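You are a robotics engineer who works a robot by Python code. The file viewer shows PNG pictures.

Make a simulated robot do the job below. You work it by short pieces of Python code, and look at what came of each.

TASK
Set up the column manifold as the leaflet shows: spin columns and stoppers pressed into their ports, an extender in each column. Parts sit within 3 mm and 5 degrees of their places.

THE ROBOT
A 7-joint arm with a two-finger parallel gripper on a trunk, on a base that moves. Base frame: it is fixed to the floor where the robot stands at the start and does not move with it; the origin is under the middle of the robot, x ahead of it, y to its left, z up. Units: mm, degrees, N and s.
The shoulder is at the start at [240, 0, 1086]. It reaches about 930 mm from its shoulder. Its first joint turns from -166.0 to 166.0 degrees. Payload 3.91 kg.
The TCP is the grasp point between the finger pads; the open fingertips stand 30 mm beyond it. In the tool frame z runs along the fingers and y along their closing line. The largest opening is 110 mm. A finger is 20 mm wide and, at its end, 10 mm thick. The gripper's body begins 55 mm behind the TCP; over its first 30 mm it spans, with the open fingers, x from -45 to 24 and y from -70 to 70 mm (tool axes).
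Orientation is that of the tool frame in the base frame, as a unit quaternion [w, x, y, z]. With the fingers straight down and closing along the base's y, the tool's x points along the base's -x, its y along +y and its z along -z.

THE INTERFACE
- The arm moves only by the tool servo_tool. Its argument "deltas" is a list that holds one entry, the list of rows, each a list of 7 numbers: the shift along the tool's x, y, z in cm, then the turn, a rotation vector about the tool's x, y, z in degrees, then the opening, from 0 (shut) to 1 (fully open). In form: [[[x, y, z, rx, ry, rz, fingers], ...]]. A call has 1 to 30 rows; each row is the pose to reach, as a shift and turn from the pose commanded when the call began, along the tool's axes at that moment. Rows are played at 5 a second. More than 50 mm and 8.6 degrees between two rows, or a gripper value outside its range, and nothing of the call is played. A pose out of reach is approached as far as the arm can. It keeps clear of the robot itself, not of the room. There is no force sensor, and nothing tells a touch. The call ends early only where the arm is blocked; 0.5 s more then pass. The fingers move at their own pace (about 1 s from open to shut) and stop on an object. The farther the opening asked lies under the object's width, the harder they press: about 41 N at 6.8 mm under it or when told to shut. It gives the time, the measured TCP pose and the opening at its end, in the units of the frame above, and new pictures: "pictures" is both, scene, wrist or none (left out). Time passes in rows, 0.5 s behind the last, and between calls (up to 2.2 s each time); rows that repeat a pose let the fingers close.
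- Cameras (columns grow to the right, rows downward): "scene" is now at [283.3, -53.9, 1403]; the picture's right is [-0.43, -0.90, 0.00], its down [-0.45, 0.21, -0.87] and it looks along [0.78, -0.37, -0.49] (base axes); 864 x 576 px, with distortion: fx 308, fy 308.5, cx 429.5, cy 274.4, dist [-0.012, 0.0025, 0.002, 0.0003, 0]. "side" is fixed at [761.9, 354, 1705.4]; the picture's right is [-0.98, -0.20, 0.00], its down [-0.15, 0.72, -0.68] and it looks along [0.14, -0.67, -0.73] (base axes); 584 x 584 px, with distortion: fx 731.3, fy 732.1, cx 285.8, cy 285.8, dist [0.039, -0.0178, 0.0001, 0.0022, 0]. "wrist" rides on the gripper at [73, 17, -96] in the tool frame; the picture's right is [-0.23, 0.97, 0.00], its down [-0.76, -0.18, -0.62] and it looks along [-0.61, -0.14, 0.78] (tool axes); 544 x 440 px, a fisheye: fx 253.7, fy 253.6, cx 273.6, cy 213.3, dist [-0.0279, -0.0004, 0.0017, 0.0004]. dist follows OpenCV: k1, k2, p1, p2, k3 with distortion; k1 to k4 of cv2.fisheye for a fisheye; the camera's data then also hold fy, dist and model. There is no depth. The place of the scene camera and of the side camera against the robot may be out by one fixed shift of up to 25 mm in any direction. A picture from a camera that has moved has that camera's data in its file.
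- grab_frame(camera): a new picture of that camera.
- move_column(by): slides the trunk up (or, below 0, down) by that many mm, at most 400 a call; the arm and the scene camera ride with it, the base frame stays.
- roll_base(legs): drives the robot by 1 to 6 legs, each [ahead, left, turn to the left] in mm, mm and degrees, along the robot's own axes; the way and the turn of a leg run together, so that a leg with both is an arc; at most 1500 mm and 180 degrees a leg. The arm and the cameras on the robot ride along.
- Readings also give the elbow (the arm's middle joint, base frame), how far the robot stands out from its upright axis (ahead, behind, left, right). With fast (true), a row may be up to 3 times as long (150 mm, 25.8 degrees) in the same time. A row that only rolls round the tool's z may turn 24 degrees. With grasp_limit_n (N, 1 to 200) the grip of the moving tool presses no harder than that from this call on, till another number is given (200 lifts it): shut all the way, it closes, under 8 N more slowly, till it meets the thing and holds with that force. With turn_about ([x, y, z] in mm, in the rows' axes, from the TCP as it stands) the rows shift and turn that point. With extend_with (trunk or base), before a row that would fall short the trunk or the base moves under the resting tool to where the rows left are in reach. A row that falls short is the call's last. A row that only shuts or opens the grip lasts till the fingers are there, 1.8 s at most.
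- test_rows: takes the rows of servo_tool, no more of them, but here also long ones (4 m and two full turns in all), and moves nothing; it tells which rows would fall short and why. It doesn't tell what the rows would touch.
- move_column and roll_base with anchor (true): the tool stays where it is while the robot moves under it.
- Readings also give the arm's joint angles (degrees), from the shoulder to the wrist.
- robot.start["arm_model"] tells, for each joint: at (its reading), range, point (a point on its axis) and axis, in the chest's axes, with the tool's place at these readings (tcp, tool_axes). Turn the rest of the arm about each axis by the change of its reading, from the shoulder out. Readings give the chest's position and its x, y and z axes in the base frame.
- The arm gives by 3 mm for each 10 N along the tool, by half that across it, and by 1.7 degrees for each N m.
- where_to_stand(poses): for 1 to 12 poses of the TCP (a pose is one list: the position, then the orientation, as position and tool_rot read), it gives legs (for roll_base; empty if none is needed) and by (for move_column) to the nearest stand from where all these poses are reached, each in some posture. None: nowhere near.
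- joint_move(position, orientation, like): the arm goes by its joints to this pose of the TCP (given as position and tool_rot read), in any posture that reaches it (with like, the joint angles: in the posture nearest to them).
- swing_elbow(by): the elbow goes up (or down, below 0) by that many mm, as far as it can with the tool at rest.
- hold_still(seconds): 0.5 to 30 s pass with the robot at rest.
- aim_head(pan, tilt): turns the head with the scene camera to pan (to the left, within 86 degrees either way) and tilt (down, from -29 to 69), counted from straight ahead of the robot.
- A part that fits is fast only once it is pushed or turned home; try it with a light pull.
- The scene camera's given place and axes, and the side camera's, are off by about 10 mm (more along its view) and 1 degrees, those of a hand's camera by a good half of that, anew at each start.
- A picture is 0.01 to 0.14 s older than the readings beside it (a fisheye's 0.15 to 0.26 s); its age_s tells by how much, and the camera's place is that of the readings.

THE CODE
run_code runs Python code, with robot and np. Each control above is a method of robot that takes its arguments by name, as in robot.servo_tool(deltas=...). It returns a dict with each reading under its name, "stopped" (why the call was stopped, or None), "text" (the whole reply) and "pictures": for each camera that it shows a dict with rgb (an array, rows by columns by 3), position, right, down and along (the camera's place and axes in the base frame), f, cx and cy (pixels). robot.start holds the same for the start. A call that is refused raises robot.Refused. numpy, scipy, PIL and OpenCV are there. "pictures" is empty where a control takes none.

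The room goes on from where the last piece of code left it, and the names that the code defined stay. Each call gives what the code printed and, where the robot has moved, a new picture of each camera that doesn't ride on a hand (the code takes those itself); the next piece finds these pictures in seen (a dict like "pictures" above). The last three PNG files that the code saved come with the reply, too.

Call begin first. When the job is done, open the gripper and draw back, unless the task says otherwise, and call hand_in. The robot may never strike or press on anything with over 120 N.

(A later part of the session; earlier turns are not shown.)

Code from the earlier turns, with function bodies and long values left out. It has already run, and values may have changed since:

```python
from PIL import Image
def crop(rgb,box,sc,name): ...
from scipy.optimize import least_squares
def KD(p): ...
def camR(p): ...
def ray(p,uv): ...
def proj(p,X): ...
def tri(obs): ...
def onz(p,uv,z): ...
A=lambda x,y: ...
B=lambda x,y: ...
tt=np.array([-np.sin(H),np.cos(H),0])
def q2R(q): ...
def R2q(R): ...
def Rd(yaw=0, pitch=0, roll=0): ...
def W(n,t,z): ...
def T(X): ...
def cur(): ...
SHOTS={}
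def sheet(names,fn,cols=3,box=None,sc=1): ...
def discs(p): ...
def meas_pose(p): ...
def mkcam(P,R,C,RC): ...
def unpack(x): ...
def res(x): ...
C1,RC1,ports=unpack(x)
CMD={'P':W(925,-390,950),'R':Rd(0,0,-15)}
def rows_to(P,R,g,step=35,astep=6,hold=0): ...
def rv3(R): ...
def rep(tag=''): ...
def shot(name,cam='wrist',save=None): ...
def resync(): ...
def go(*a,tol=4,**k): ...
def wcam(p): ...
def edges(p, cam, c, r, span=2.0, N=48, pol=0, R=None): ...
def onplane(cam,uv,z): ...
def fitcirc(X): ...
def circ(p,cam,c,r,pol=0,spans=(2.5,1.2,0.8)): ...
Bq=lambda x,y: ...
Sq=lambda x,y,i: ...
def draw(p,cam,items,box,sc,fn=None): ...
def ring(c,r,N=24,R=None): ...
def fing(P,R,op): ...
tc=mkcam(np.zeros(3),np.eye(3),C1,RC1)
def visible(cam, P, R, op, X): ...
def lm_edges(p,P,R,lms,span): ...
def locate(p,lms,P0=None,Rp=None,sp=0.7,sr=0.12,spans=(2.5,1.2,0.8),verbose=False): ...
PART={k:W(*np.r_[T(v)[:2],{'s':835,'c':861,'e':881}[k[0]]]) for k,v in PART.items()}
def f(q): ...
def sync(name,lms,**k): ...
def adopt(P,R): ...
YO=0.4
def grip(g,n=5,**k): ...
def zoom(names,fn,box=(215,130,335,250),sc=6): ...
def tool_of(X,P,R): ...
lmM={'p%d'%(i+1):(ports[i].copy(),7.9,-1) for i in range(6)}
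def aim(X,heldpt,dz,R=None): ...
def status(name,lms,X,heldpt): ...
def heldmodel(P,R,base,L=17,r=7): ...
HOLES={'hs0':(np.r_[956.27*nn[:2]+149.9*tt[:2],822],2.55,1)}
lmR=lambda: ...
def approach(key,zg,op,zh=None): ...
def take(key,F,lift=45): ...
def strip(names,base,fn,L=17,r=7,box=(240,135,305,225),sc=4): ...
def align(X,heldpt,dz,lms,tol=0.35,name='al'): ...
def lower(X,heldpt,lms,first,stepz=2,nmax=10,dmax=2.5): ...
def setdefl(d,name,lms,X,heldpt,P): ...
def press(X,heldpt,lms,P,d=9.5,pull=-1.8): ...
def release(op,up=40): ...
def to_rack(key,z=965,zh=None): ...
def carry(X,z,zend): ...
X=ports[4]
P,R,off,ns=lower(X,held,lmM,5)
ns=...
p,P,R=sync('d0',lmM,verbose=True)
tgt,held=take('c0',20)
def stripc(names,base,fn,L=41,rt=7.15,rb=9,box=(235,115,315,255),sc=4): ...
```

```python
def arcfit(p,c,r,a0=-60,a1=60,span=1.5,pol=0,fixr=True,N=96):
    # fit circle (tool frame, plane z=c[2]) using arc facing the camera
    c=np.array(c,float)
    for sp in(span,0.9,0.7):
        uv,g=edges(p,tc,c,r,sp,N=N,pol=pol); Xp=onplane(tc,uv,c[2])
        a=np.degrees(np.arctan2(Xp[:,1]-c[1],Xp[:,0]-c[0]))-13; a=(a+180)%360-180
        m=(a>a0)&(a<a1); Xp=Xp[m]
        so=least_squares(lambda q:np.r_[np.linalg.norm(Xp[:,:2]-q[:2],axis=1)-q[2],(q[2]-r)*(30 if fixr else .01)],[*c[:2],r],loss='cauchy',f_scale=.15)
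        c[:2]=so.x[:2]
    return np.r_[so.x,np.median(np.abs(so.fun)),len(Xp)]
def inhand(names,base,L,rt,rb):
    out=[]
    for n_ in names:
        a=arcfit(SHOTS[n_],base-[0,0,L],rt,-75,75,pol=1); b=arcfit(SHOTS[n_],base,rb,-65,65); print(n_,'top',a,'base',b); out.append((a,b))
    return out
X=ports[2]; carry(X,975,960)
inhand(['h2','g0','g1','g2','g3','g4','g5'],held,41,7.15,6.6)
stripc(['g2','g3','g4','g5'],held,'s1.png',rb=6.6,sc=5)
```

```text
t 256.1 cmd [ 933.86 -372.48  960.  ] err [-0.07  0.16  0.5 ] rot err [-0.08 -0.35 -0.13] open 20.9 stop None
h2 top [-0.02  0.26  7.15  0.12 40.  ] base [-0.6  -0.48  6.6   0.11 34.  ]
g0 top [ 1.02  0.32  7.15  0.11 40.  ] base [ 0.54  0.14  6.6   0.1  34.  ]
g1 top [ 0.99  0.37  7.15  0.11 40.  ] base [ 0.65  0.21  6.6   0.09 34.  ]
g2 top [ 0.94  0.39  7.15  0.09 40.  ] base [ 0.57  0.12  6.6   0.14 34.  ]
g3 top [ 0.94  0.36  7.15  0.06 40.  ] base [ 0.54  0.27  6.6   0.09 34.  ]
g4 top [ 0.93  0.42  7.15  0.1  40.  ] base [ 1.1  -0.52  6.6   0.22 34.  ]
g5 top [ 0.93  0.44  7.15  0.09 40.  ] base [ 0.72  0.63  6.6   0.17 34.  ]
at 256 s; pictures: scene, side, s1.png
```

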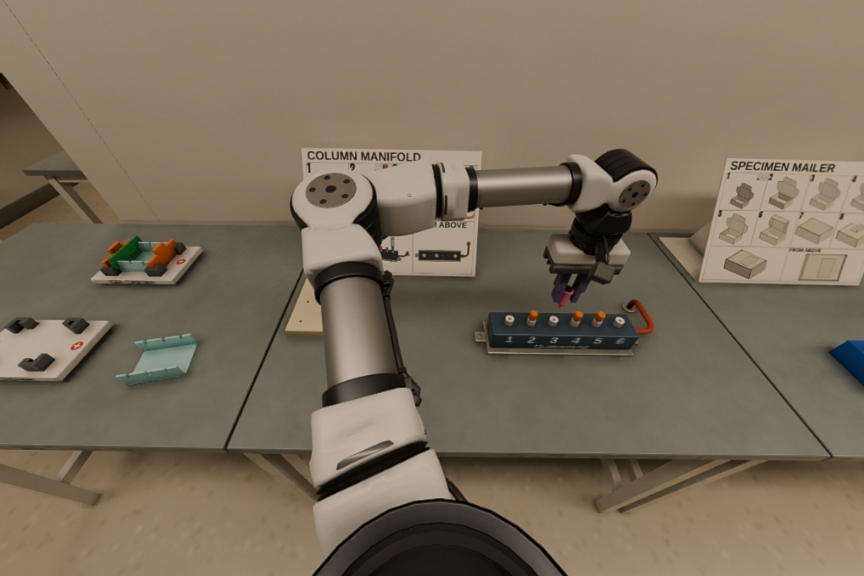

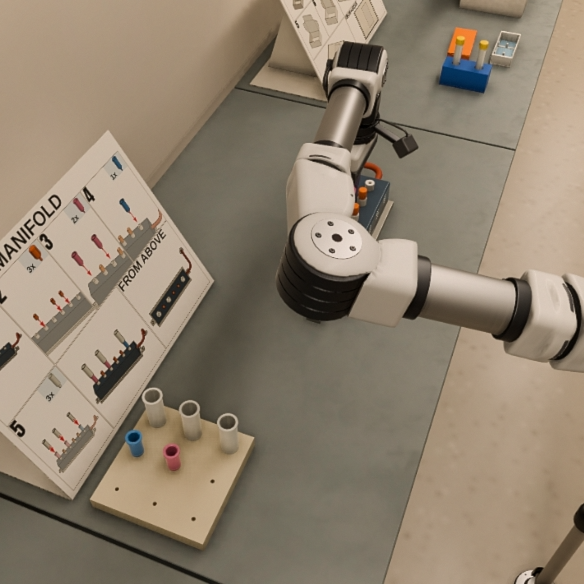

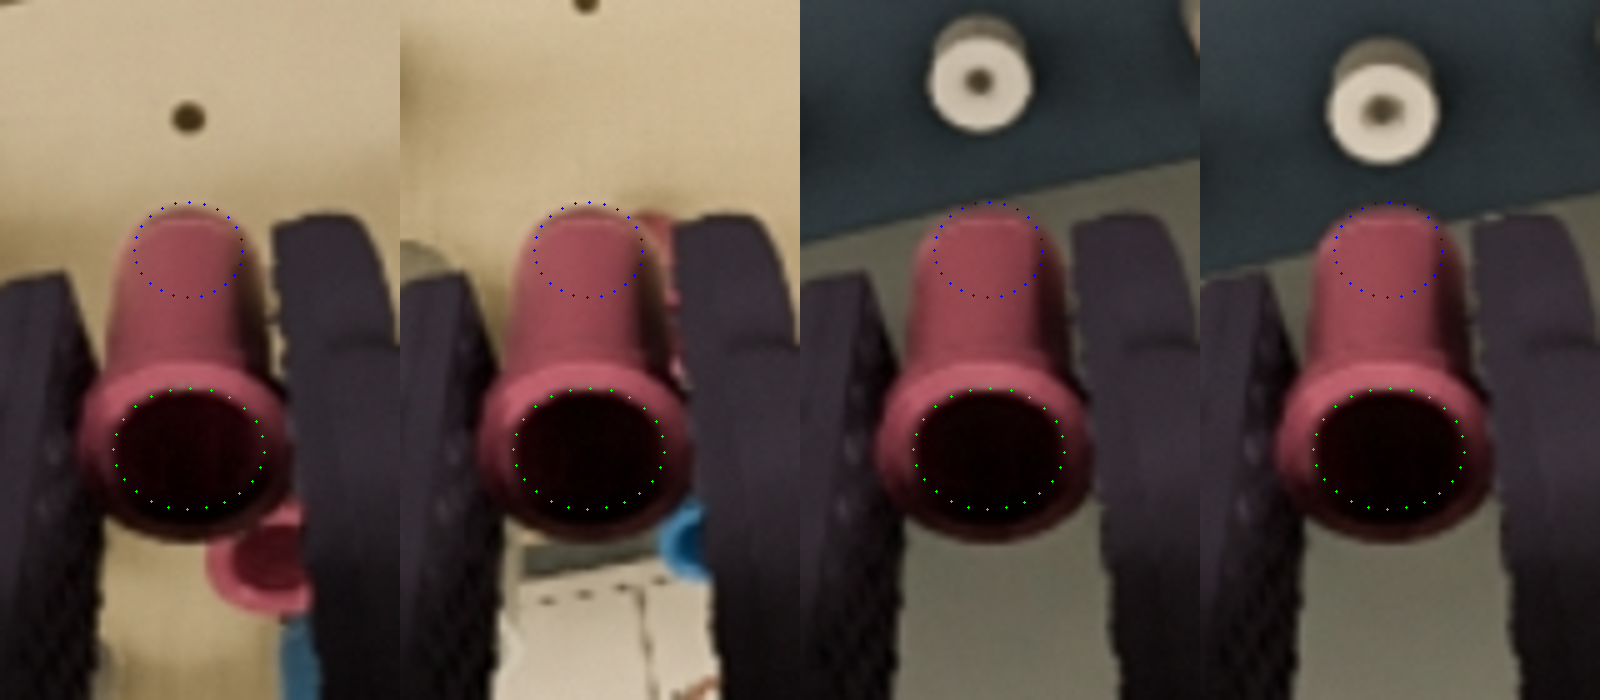

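```python
held=np.array([1.15,0.35,44.1])
P,R,off=align(X,held,15,lmM,tol=0.4)
P,R,off,ns=lower(X,held,lmM,3,dmax=1.5)
stripc(['al']+ns[-5:],held,'s2.png',rb=6.6,sc=3.5)
```

```text
i0 true-cmd [0.8  0.37 0.13] [-0.12 -0.39 -0.01] true [ 934.66 -372.11  960.13] [-0.12 -0.39 -0.01] ['p1', 'p3', 'p6', 't2', 't4', 't5']
al part-port [-0.34 -0.03 14.53] defl [-0.58  0.07 -0.46] tilt [-0.13 -0.31 -0.06] 6
j0 part-port [ 0.77 -0.16 11.62] defl [ 0.57 -0.05 -0.37] tilt [-0.15 -0.27 -0.06] 6
j1 part-port [0.14 0.76 9.49] defl [-0.1   0.85 -0.5 ] tilt [-0.11 -0.31 -0.02] 6
j2 part-port [-0.17  0.17  7.86] defl [-0.39  0.27 -0.14] tilt [-0.14 -0.28 -0.07] 6
j3 part-port [-0.23  0.02  6.  ] defl [-0.46  0.14  0.01] tilt [-0.15 -0.3  -0.06] 6
j4 part-port [-0.25 -0.03  4.  ] defl [-0.48  0.06  0.  ] tilt [-0.12 -0.3  -0.  ] 6
j5 part-port [-0.18 -0.02  1.5 ] defl [-0.39  0.08 -0.5 ] tilt [-0.14 -0.27 -0.06] 6
j6 part-port [-0.11 -0.13  1.2 ] defl [-0.38  0.03  1.21] tilt [-0.21 -0.35 -0.05] 6
j7 part-port [-0.11 -0.13  1.22] defl [-0.37  0.01  3.23] tilt [-0.18 -0.34 -0.06] 6
at 266 s; pictures: scene, side, s2.png
```

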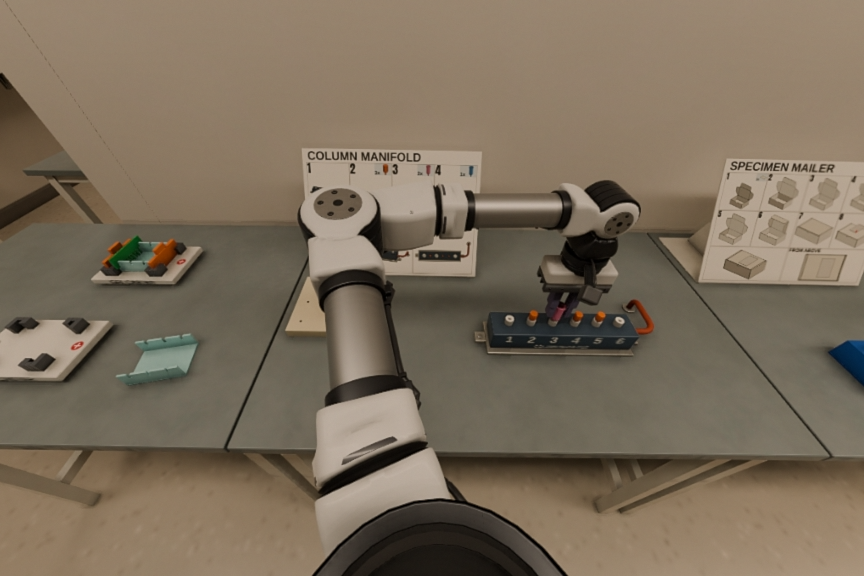

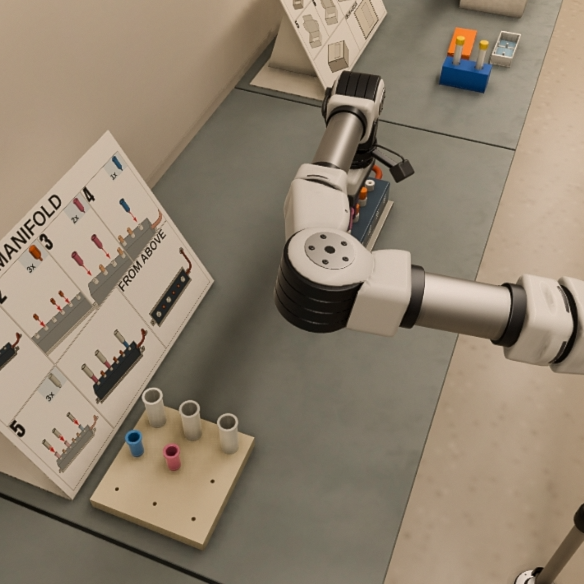

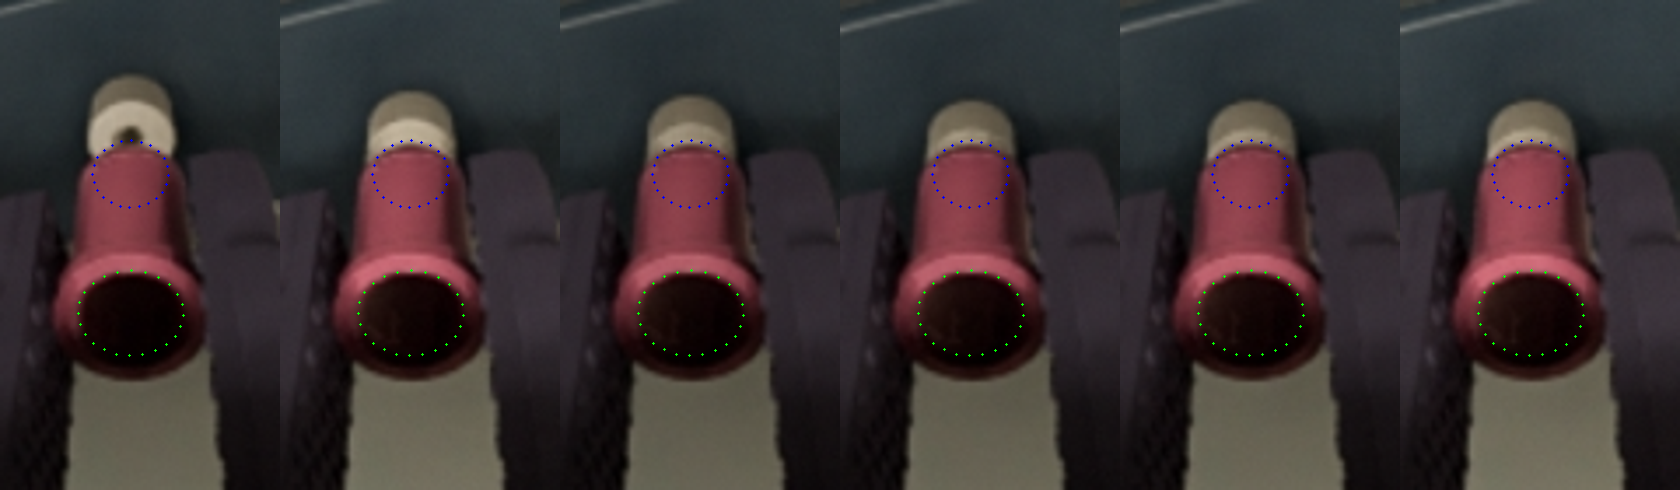

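```python
P,mv=press(X,held,lmM,P)
inhand(['j7','k0','k1','k2','k3','k5'],held,41,7.15,6.6)
stripc(['k%d'%i for i in range(6)],held,'s3.png',rb=6.6,sc=3.5)
```

```text
grip t 267.1 cmd [ 935.01 -372.83  912.67] err [-1.06 -0.99  4.13] rot err [-0.2  -0.36 -0.01] open 20.5 stop None
k0 part-port [-0.15 -0.1   1.22] defl [-0.44  0.11  6.17] tilt [-0.28 -0.39 -0.07] 6
k1 part-port [-0.21 -0.1   1.19] defl [-0.55 -0.01  9.48] tilt [-0.12 -0.45 -0.08] 6
k2 part-port [-0.34 -0.04  1.14] defl [-0.51  0.01  0.24] tilt [-0.07 -0.22 -0.07] 6
k3 part-port [-0.4  -0.04  1.16] defl [-0.52 -0.03 -1.78] tilt [-0.01 -0.15 -0.03] 6
moved under pull 0.0219777202601108
k4 part-port [-0.36 -0.02  1.13] defl [-0.5  -0.02  8.04] tilt [-0.   -0.18 -0.09] 6
k5 part-port [-0.36 -0.01  1.14] defl [-0.5  -0.02  0.5 ] tilt [ 0.01 -0.18 -0.11] 6
j7 top [ 0.99  0.43  7.15  0.1  40.  ] base [ 0.92 -0.3   6.6   0.16 34.  ]
k0 top [ 1.02  0.39  7.15  0.11 40.  ] base [ 0.89 -0.04  6.6   0.15 34.  ]
k1 top [ 1.02  0.4   7.15  0.11 40.  ] base [ 0.72 -0.01  6.6   0.11 34.  ]
k2 top [ 1.04  0.4   7.15  0.09 40.  ] base [ 0.71 -0.46  6.6   0.12 34.  ]
k3 top [ 1.05  0.43  7.15  0.1  40.  ] base [ 0.72 -0.48  6.6   0.1  34.  ]
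k5 top [ 1.03  0.43  7.15  0.1  40.  ] base [ 0.74 -0.37  6.6   0.1  34.  ]
at 277 s; pictures: scene, side, s3.png
```

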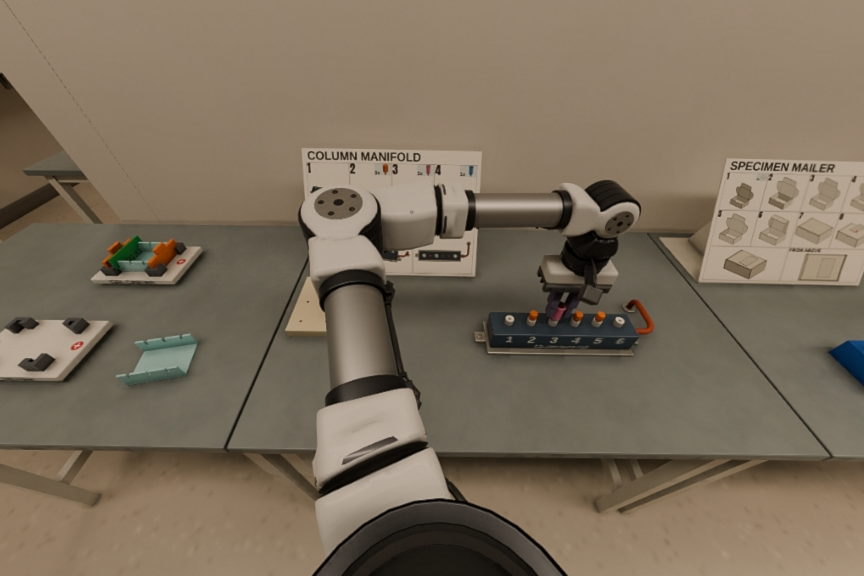

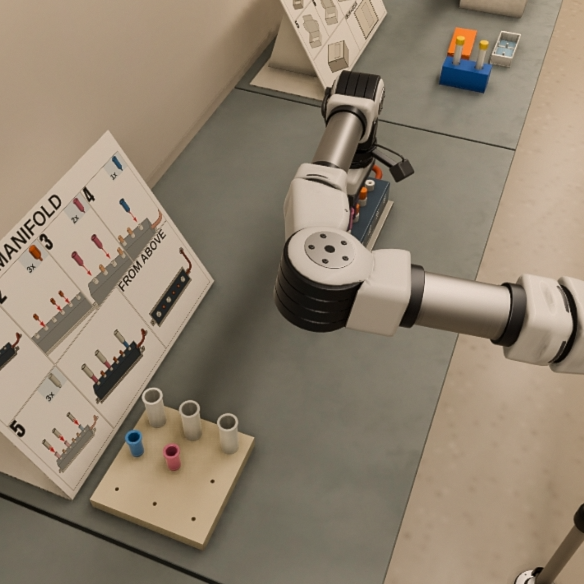

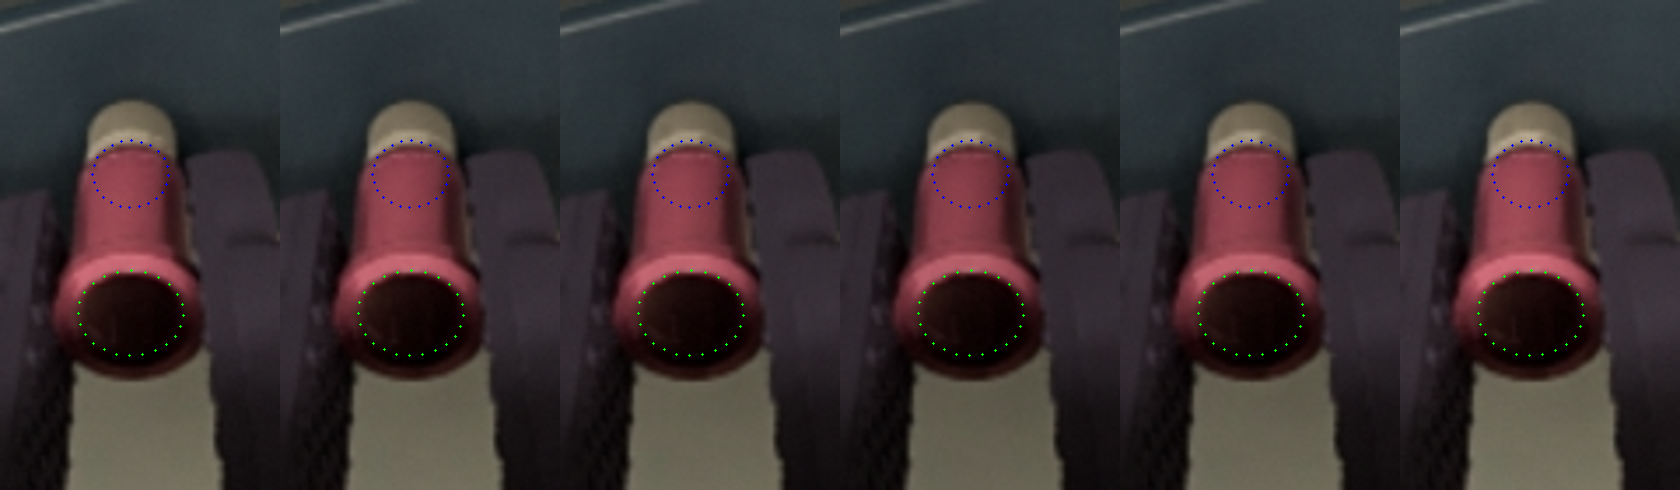

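```python
release(31,up=50)
del lmM['p3']; lmM['t3']=(ports[2]+[0,0,42.1],7.15,1)
p,P,R=sync('d0',lmM,verbose=True); cam=mkcam(P,R,C1,RC1)
print('top of col 3',T(circ(p,cam,lmM['t3'][0],7.15,pol=1,spans=(1.5,1,.8))[0]-ports[2]))
draw(p,cam,[(ring(c,r_),(0,255,0)) for c,r_,_ in lmM.values()],(120,90,440,230),4,'a.png')
go(g=32/110,hold=0,quiet=True)
to_rack('c1',z=980)
approach('c1',866,32)
tgt,held=take('c1',20)
HOLES['hc1']=(np.r_[tgt[:2],822],2.55,1)
X=ports[0]; carry(X,975,960)
inhand(['h2','g0','g1','g2','g3','g4','g5'],held,41,7.15,6.6)
stripc(['h2','g0','g2','g5'],held,'s1.png',rb=6.6,sc=5)
```

```text
grip t 278.1 cmd [ 935.01 -372.83  915.3 ] err [ 0.9  -0.54 -0.2 ] rot err [ 0.02 -0.23 -0.13] open 30.5 stop None
loc [-0.68  0.27 -0.1 ] [-0.03  0.13 -0.03] {'p1': (48, np.float64(0.26)), 'p6': (48, np.float64(0.27)), 't2': (48, np.float64(-0.19)), 't4': (48, np.float64(-0.22)), 't5': (48, np.float64(-0.19)), 't3': (48, np.float64(0.12))}
d0 true-cmd [ 0.17  0.18 -0.23] [-0.01 -0.15 -0.12] true [ 935.18 -372.65  965.07] [-0.01 -0.15 -0.12] ['p1', 'p6', 't2', 't4', 't5', 't3']
top of col 3 [-0.3  -0.14 42.1 ]
 t 286.8 cmd [1010.99   94.78  913.03] err [-1.79 -0.78 -0.03] rot err [ 0.02 -0.23 -0.13] open 31.6 stop None
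h0 true-cmd [-1.96 -0.83  0.47] [ 0.03 -0.19 -0.09] true [1009.04   93.95  913.49] [ 0.03 -0.19 -0.09] ['c1', 'c2', 'e0', 'e1', 'hs0', 'hs1', 'hs2', 'hc0']
h1 true-cmd [1.19 0.21 0.27] [ 0.01 -0.12 -0.05] true [1012.18   94.99  897.29] [ 0.01 -0.12 -0.05] ['c1', 'c2', 'e0', 'e1', 'hs0', 'hs1', 'hs2', 'hc0']
h2 true-cmd [1.38 1.09 0.31] [ 0.05 -0.19 -0.06] true [1011.66   95.75  866.15] [ 0.05 -0.19 -0.06] ['c1', 'e0', 'e1', 'hs0', 'hs1', 'hs2', 'hc0']
h2 true-cmd [0.92 0.6  0.44] [ 0.01 -0.11 -0.12] true [1010.73   94.58  866.18] [ 0.01 -0.11 -0.12] ['c1', 'e0', 'e1', 'hs0', 'hs1', 'hs2', 'hc0']
grip t 292.9 cmd [1009.81   93.98  865.73] err [ 0.99  1.32 -0.13] rot err [ 0.02 -0.23 -0.13] open 20.9 stop None
g0 true-cmd [0.82 0.68 0.46] [ 0.03 -0.12 -0.09] true [1010.63   94.66  866.19] [ 0.03 -0.12 -0.09] ['e0', 'e1', 'hs0', 'hs1', 'hs2', 'hc0']
base in tool [-0.27  0.51 44.2 ] top [-0.35  0.52  3.17]
 t 303.3 cmd [ 933.97 -284.12  960.  ] err [ 2.35  1.06 -0.1 ] rot err [ 0.02 -0.23 -0.13] open 20.9 stop None
h2 top [-0.13  0.85  7.15  0.09 40.  ] base [-0.93 -0.44  6.6   0.12 34.  ]
g0 top [-0.23  0.47  7.15  0.12 40.  ] base [-0.95  0.14  6.6   0.21 34.  ]
g1 top [-0.18  0.36  7.15  0.09 40.  ] base [-0.74  0.1   6.6   0.14 34.  ]
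g2 top [-0.15  0.36  7.15  0.09 40.  ] base [-1.06  0.03  6.6   0.2  34.  ]
g3 top [-0.14  0.33  7.15  0.09 40.  ] base [-0.98  0.02  6.6   0.19 34.  ]
g4 top [-0.29  0.44  7.15  0.1  40.  ] base [-1.75  1.23  6.6   0.12 34.  ]
g5 top [-0.25  0.39  7.15  0.13 40.  ] base [-0.69  0.14  6.6   0.13 34.  ]
at 303 s; pictures: scene, side, a.png, s1.png
```

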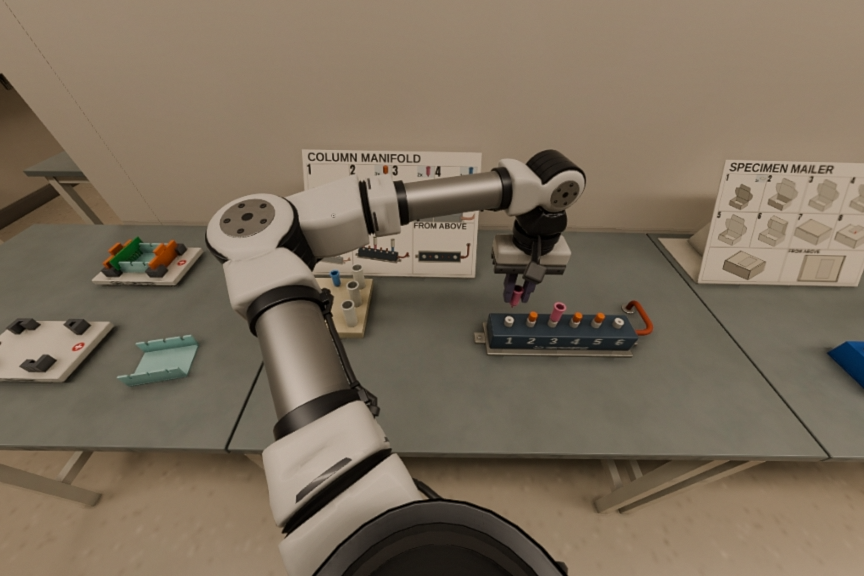

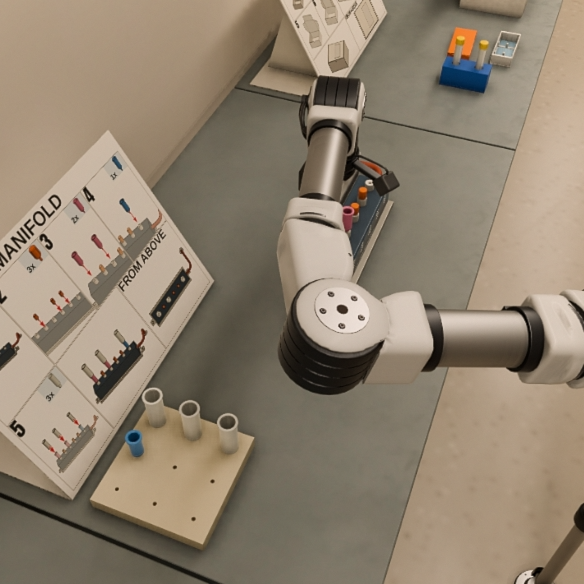

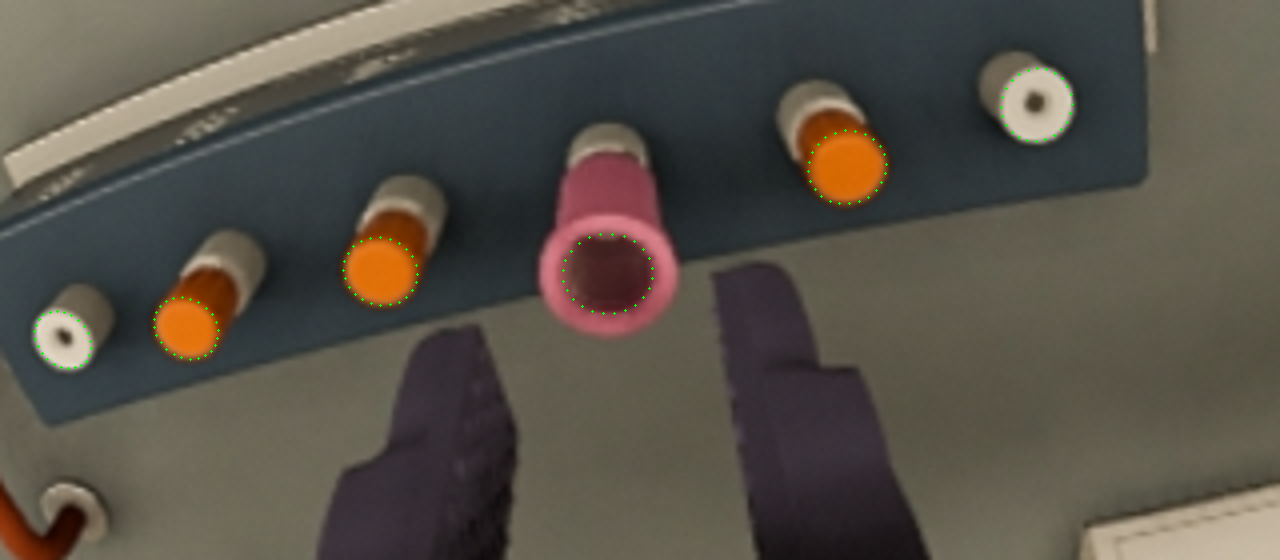

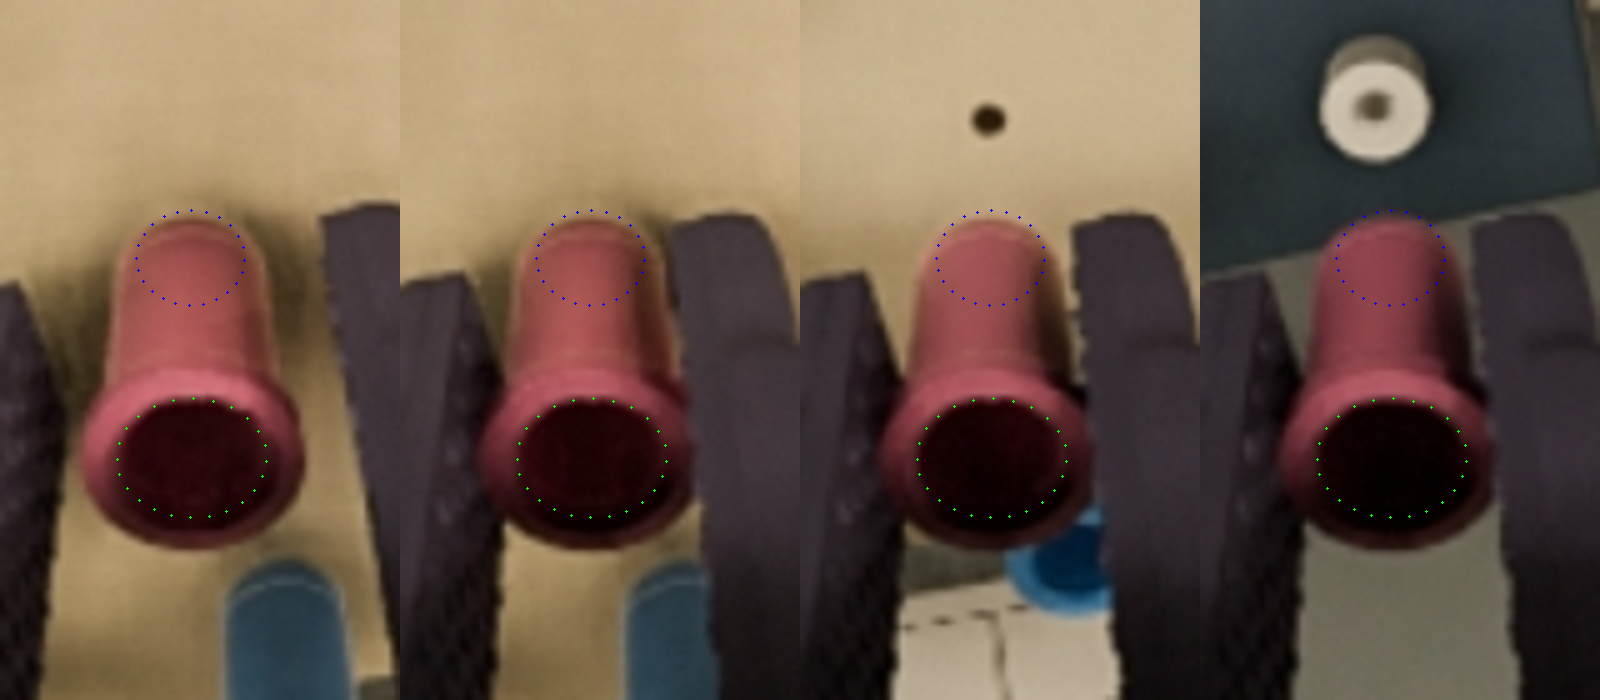

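```python
held=np.array([-0.45,0.35,44.2])
P,R,off=align(X,held,15,lmM,tol=0.45)
P,R,off,ns=lower(X,held,lmM,3,dmax=1.5)
if off[2]<1.9:
    P,mv=press(X,held,lmM,P); ns+=['k1','k3']
stripc(['al']+ns[-5:],held,'s2.png',rb=6.6,sc=3.5)
```

```text
i0 true-cmd [ 2.21  0.99 -0.35] [ 0.13 -0.1  -0.12] true [ 936.18 -283.13  959.65] [ 0.13 -0.1  -0.12] ['p1', 'p6', 't2', 't4', 't5', 't3']
al part-port [-0.64  0.11 14.5 ] defl [-0.72  0.02 -0.5 ] tilt [ 0.11 -0.1  -0.09] 6
al part-port [ 0.3   0.23 14.54] defl [-0.15  0.21 -0.47] tilt [ 0.11 -0.09 -0.07] 6
j0 part-port [ 0.42  0.29 11.81] defl [-0.07  0.3  -0.19] tilt [ 0.08 -0.13 -0.1 ] 6
j1 part-port [0.46 0.28 9.83] defl [-0.02  0.27 -0.18] tilt [ 0.09 -0.13 -0.07] 6
j2 part-port [0.41 0.22 8.46] defl [-0.08  0.23  0.46] tilt [ 0.08 -0.14 -0.08] 6
j3 part-port [0.29 0.16 6.21] defl [-0.23  0.13  0.21] tilt [ 0.13 -0.17 -0.1 ] 6
j4 part-port [0.1  0.21 4.33] defl [-0.4   0.16  0.32] tilt [ 0.15 -0.15 -0.05] 6
j5 part-port [0.07 0.4  2.39] defl [-0.45  0.36  0.39] tilt [ 0.15 -0.18 -0.07] 6
j6 part-port [-0.17  0.11  1.74] defl [-0.72  0.1   1.73] tilt [ 0.1  -0.21 -0.11] 6
grip t 314.1 cmd [ 933.91 -284.54  914.77] err [-2.18  0.44  1.93] rot err [ 0.03 -0.34 -0.24] open 20.6 stop None
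k0 part-port [-0.19  0.33  1.92] defl [-0.77  0.31  6.36] tilt [ 0.12 -0.26 -0.15] 6
k1 part-port [0.06 0.26 1.81] defl [-0.73  0.26  9.38] tilt [ 0.09 -0.52 -0.11] 6
k2 part-port [-0.11  0.28  1.95] defl [-0.7   0.24  0.45] tilt [ 0.14 -0.27 -0.1 ] 6
k3 part-port [-0.32  0.34  2.01] defl [-0.85  0.29 -1.74] tilt [ 0.15 -0.18 -0.1 ] 6
moved under pull 0.058060590459831474
k4 part-port [-0.22  0.34  2.01] defl [-0.81  0.3   8.07] tilt [ 0.14 -0.26 -0.12] 6
k5 part-port [-0.19  0.39  2.02] defl [-0.79  0.35  0.51] tilt [ 0.14 -0.27 -0.1 ] 6
at 324 s; pictures: scene, side, s2.png
```

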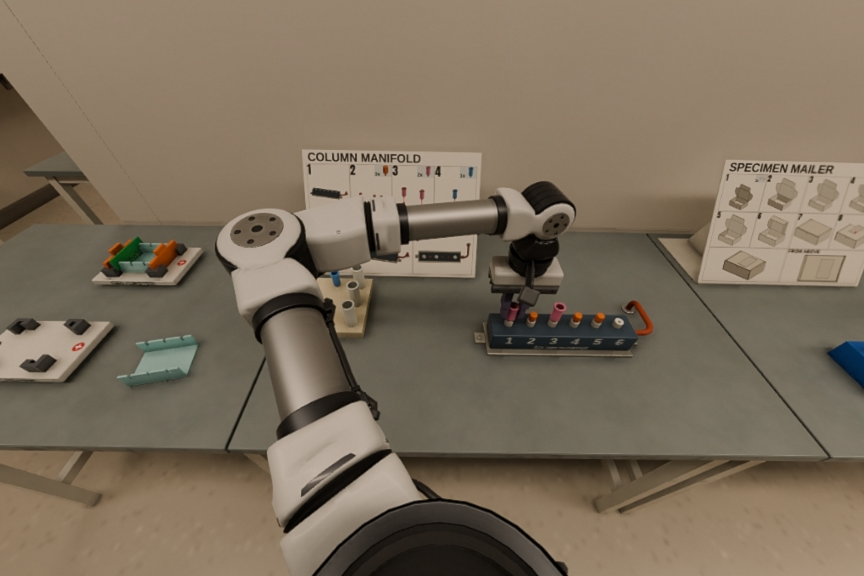

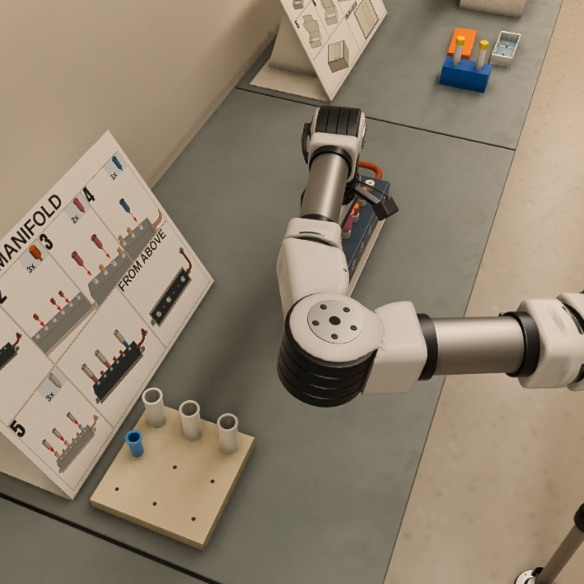

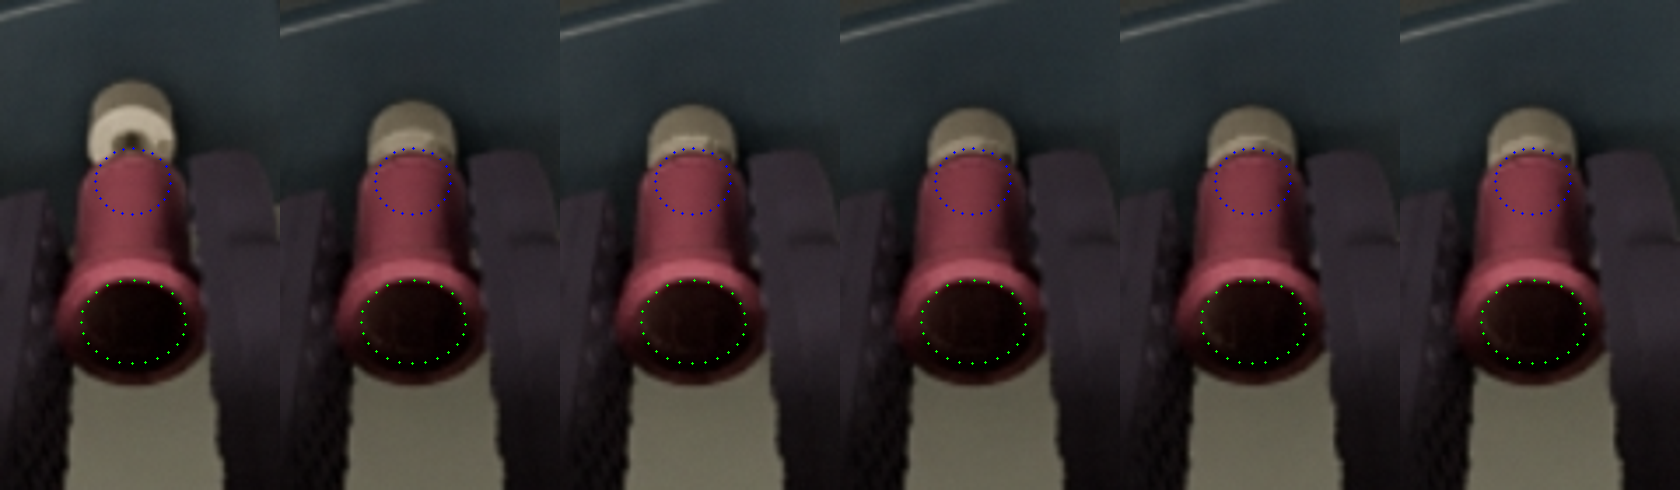

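```python
release(31,up=55)
del lmM['p1']; lmM['t1']=(ports[0]+[0,0,42.1],7.15,1)
def survey(views,items,lms):
    obs={k:[] for k in items}; ims=[]
    for i,(a,b,c,y,p_,ro) in enumerate(views):
        go(W(a,b,c),Rd(y,p_,ro),hold=4,quiet=True); p=shot('v%d'%i); P,R,E=locate(p,lms); cam=mkcam(P,R,C1,RC1)
        for k,(c_,r_,pol) in items.items():
            if k not in lm_edges(p,P,R,{k:(c_,r_,pol)},1.5): continue
            o=circ(p,cam,c_,r_,pol=pol,spans=(2,1,.8))
            if o and o[2]<0.2 and o[3]>40: obs[k].append((cam,proj(cam,o[0])[0]))
    out={}
    for k,v in obs.items():
        if len(v)>1: Xk,e=tri(v); out[k]=Xk; print(k,T(Xk-ports[int(k[1])-1]),e)
    return out
o=survey([(934,-284,975,0,0,0),(934,-390,975,0,0,0),(985,-330,970,0,0,0),(905,-330,975,0,0,0)],{k:v for k,v in lmM.items()},lmM)
sheet(['v0','v1','v2','v3'],'a.png',2,(60,20,500,240),2)
```

```text
grip t 325.3 cmd [ 933.91 -284.54  916.27] err [-0.22 -0.83  0.23] rot err [ 0.02 -0.23 -0.13] open 31.5 stop None
p6 [ 0.03 -0.16 -0.22] [0.0, 0.0, 0.0, 0.0]
t2 [-0.43  0.22 18.66] [0.1, 0.2, 0.4, 0.0]
t4 [ 0.03 -0.   17.88] [0.1, 0.1, 0.0, 0.2]
t5 [-0.01  0.03 17.83] [0.1, 0.0, 0.1, 0.0]
t3 [ 0.12 -0.23 41.45] [0.1, 0.1, 0.1]
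t1 [ 0.03  0.13 41.84] [0.2, 0.1, 0.1, 0.4]
at 333 s; pictures: scene, side, a.png
```

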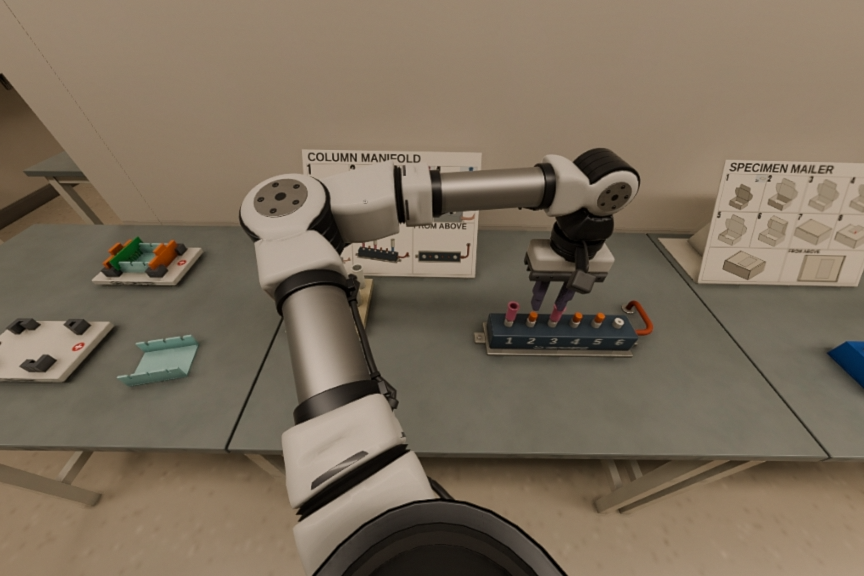

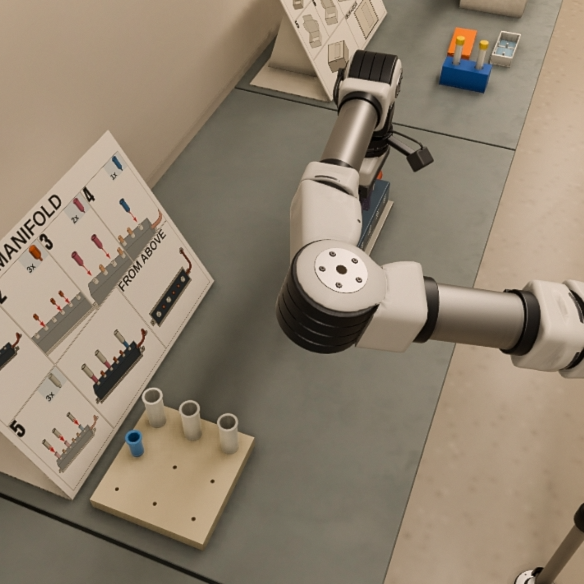

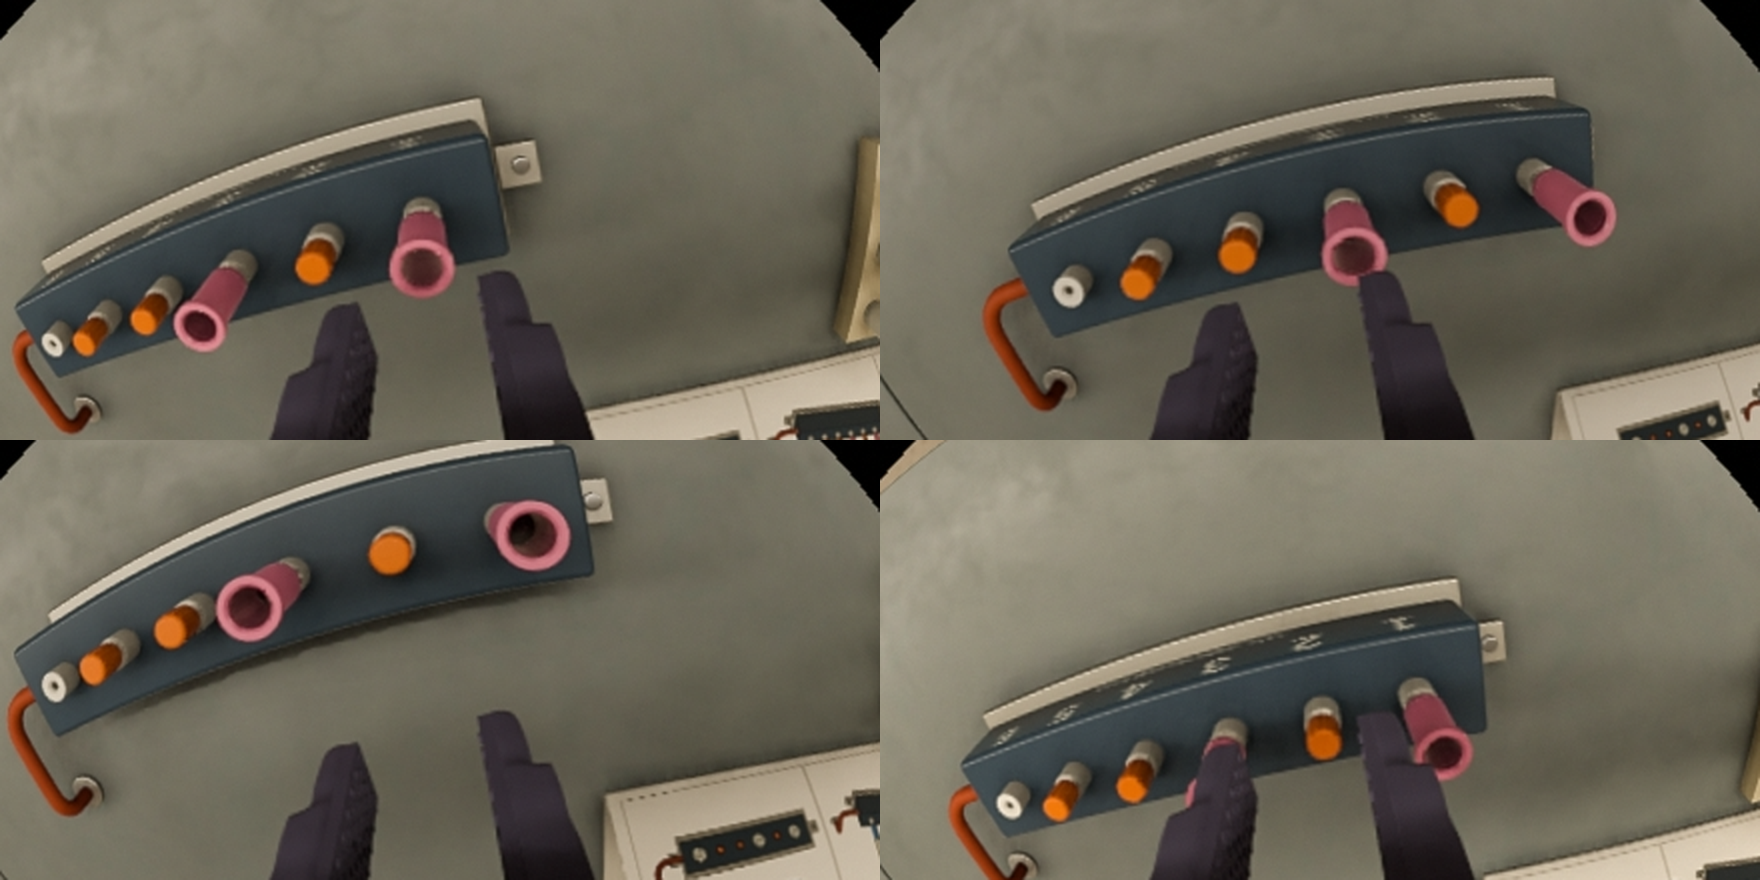

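```python
for k,i in(('t1',0),('t3',2)): lmM[k]=(ports[i]+[0,0,41.6],7.25,1)
for k,i in(('t2',1),('t4',3),('t5',4)): lmM[k]=(ports[i]+[0,0,18.0],7.0,0)
go(g=32/110,hold=0,quiet=True)
to_rack('c2',z=980)
approach('c2',866,32)
tgt,held=take('c2',20)
HOLES['hc2']=(np.r_[tgt[:2],822],2.55,1)
X=ports[5]; carry(X,995,960)
inhand(['h2','g0','g1','g2','g3','g4','g5'],held,41,7.15,6.6)
stripc(['h2','g0','g2','g5'],held,'s1.png',rb=6.6,sc=5)
```

```text
t 338.8 cmd [1065.77   95.01  913.03] err [-1.24 -0.2  -0.03] rot err [-0.1  -0.12 -0.13] open 31.5 stop None
h0 true-cmd [-1.84 -1.03  0.14] [ 0.04 -0.16 -0.07] true [1063.93   93.98  913.17] [ 0.04 -0.16 -0.07] ['c2', 'e0', 'e1', 'e2', 'hs1', 'hs2', 'hc1']
h1 true-cmd [-0.13 -0.11 -0.2 ] [-0.05 -0.13 -0.09] true [1065.64   94.9   896.82] [-0.05 -0.13 -0.09] ['c2', 'e0', 'e1', 'e2', 'hs1', 'hs2', 'hc1']
h2 true-cmd [0.54 0.74 0.82] [-0.13 -0.18 -0.09] true [1066.39   95.82  866.94] [-0.13 -0.18 -0.09] ['c2', 'e1', 'e2', 'hs1', 'hs2', 'hc1']
h2 true-cmd [0.96 0.14 0.2 ] [-0.11 -0.11 -0.13] true [1066.38   94.65  865.66] [-0.11 -0.11 -0.13] ['c2', 'e1', 'e2', 'hs1', 'hs2', 'hc1']
grip t 344.9 cmd [1065.42   94.51  865.46] err [0.22 0.39 0.34] rot err [-0.1  -0.12 -0.13] open 21.1 stop None
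g0 true-cmd [0.94 0.19 0.25] [-0.1  -0.14 -0.13] true [1066.36   94.7   865.71] [-0.1  -0.14 -0.13] ['e1', 'e2', 'hs1', 'hs2', 'hc1']
base in tool [ 0.69  0.78 43.71] top [0.59 0.71 2.68]
 t 358.4 cmd [ 933.7  -505.02  960.  ] err [ 2.6   1.87 -1.1 ] rot err [-0.1  -0.12 -0.13] open 21.1 stop None
h2 top [ 0.92  0.83  7.15  0.09 40.  ] base [-0.09  0.19  6.6   0.13 34.  ]
g0 top [ 0.81  0.52  7.15  0.13 40.  ] base [-0.02  0.04  6.6   0.16 34.  ]
g1 top [ 0.89  0.58  7.15  0.12 40.  ] base [ 0.4   0.29  6.6   0.19 34.  ]
g2 top [ 0.86  0.45  7.15  0.08 40.  ] base [-0.16  0.25  6.6   0.2  34.  ]
g3 top [ 0.85  0.57  7.15  0.06 40.  ] base [-0.13  0.17  6.6   0.12 34.  ]
g4 top [ 0.87  0.39  7.15  0.1  40.  ] base [ 0.03  0.17  6.6   0.16 34.  ]
g5 top [ 0.88  0.39  7.15  0.1  40.  ] base [-0.82  1.92  6.6   0.15 31.  ]
at 358 s; pictures: scene, side, s1.png
```

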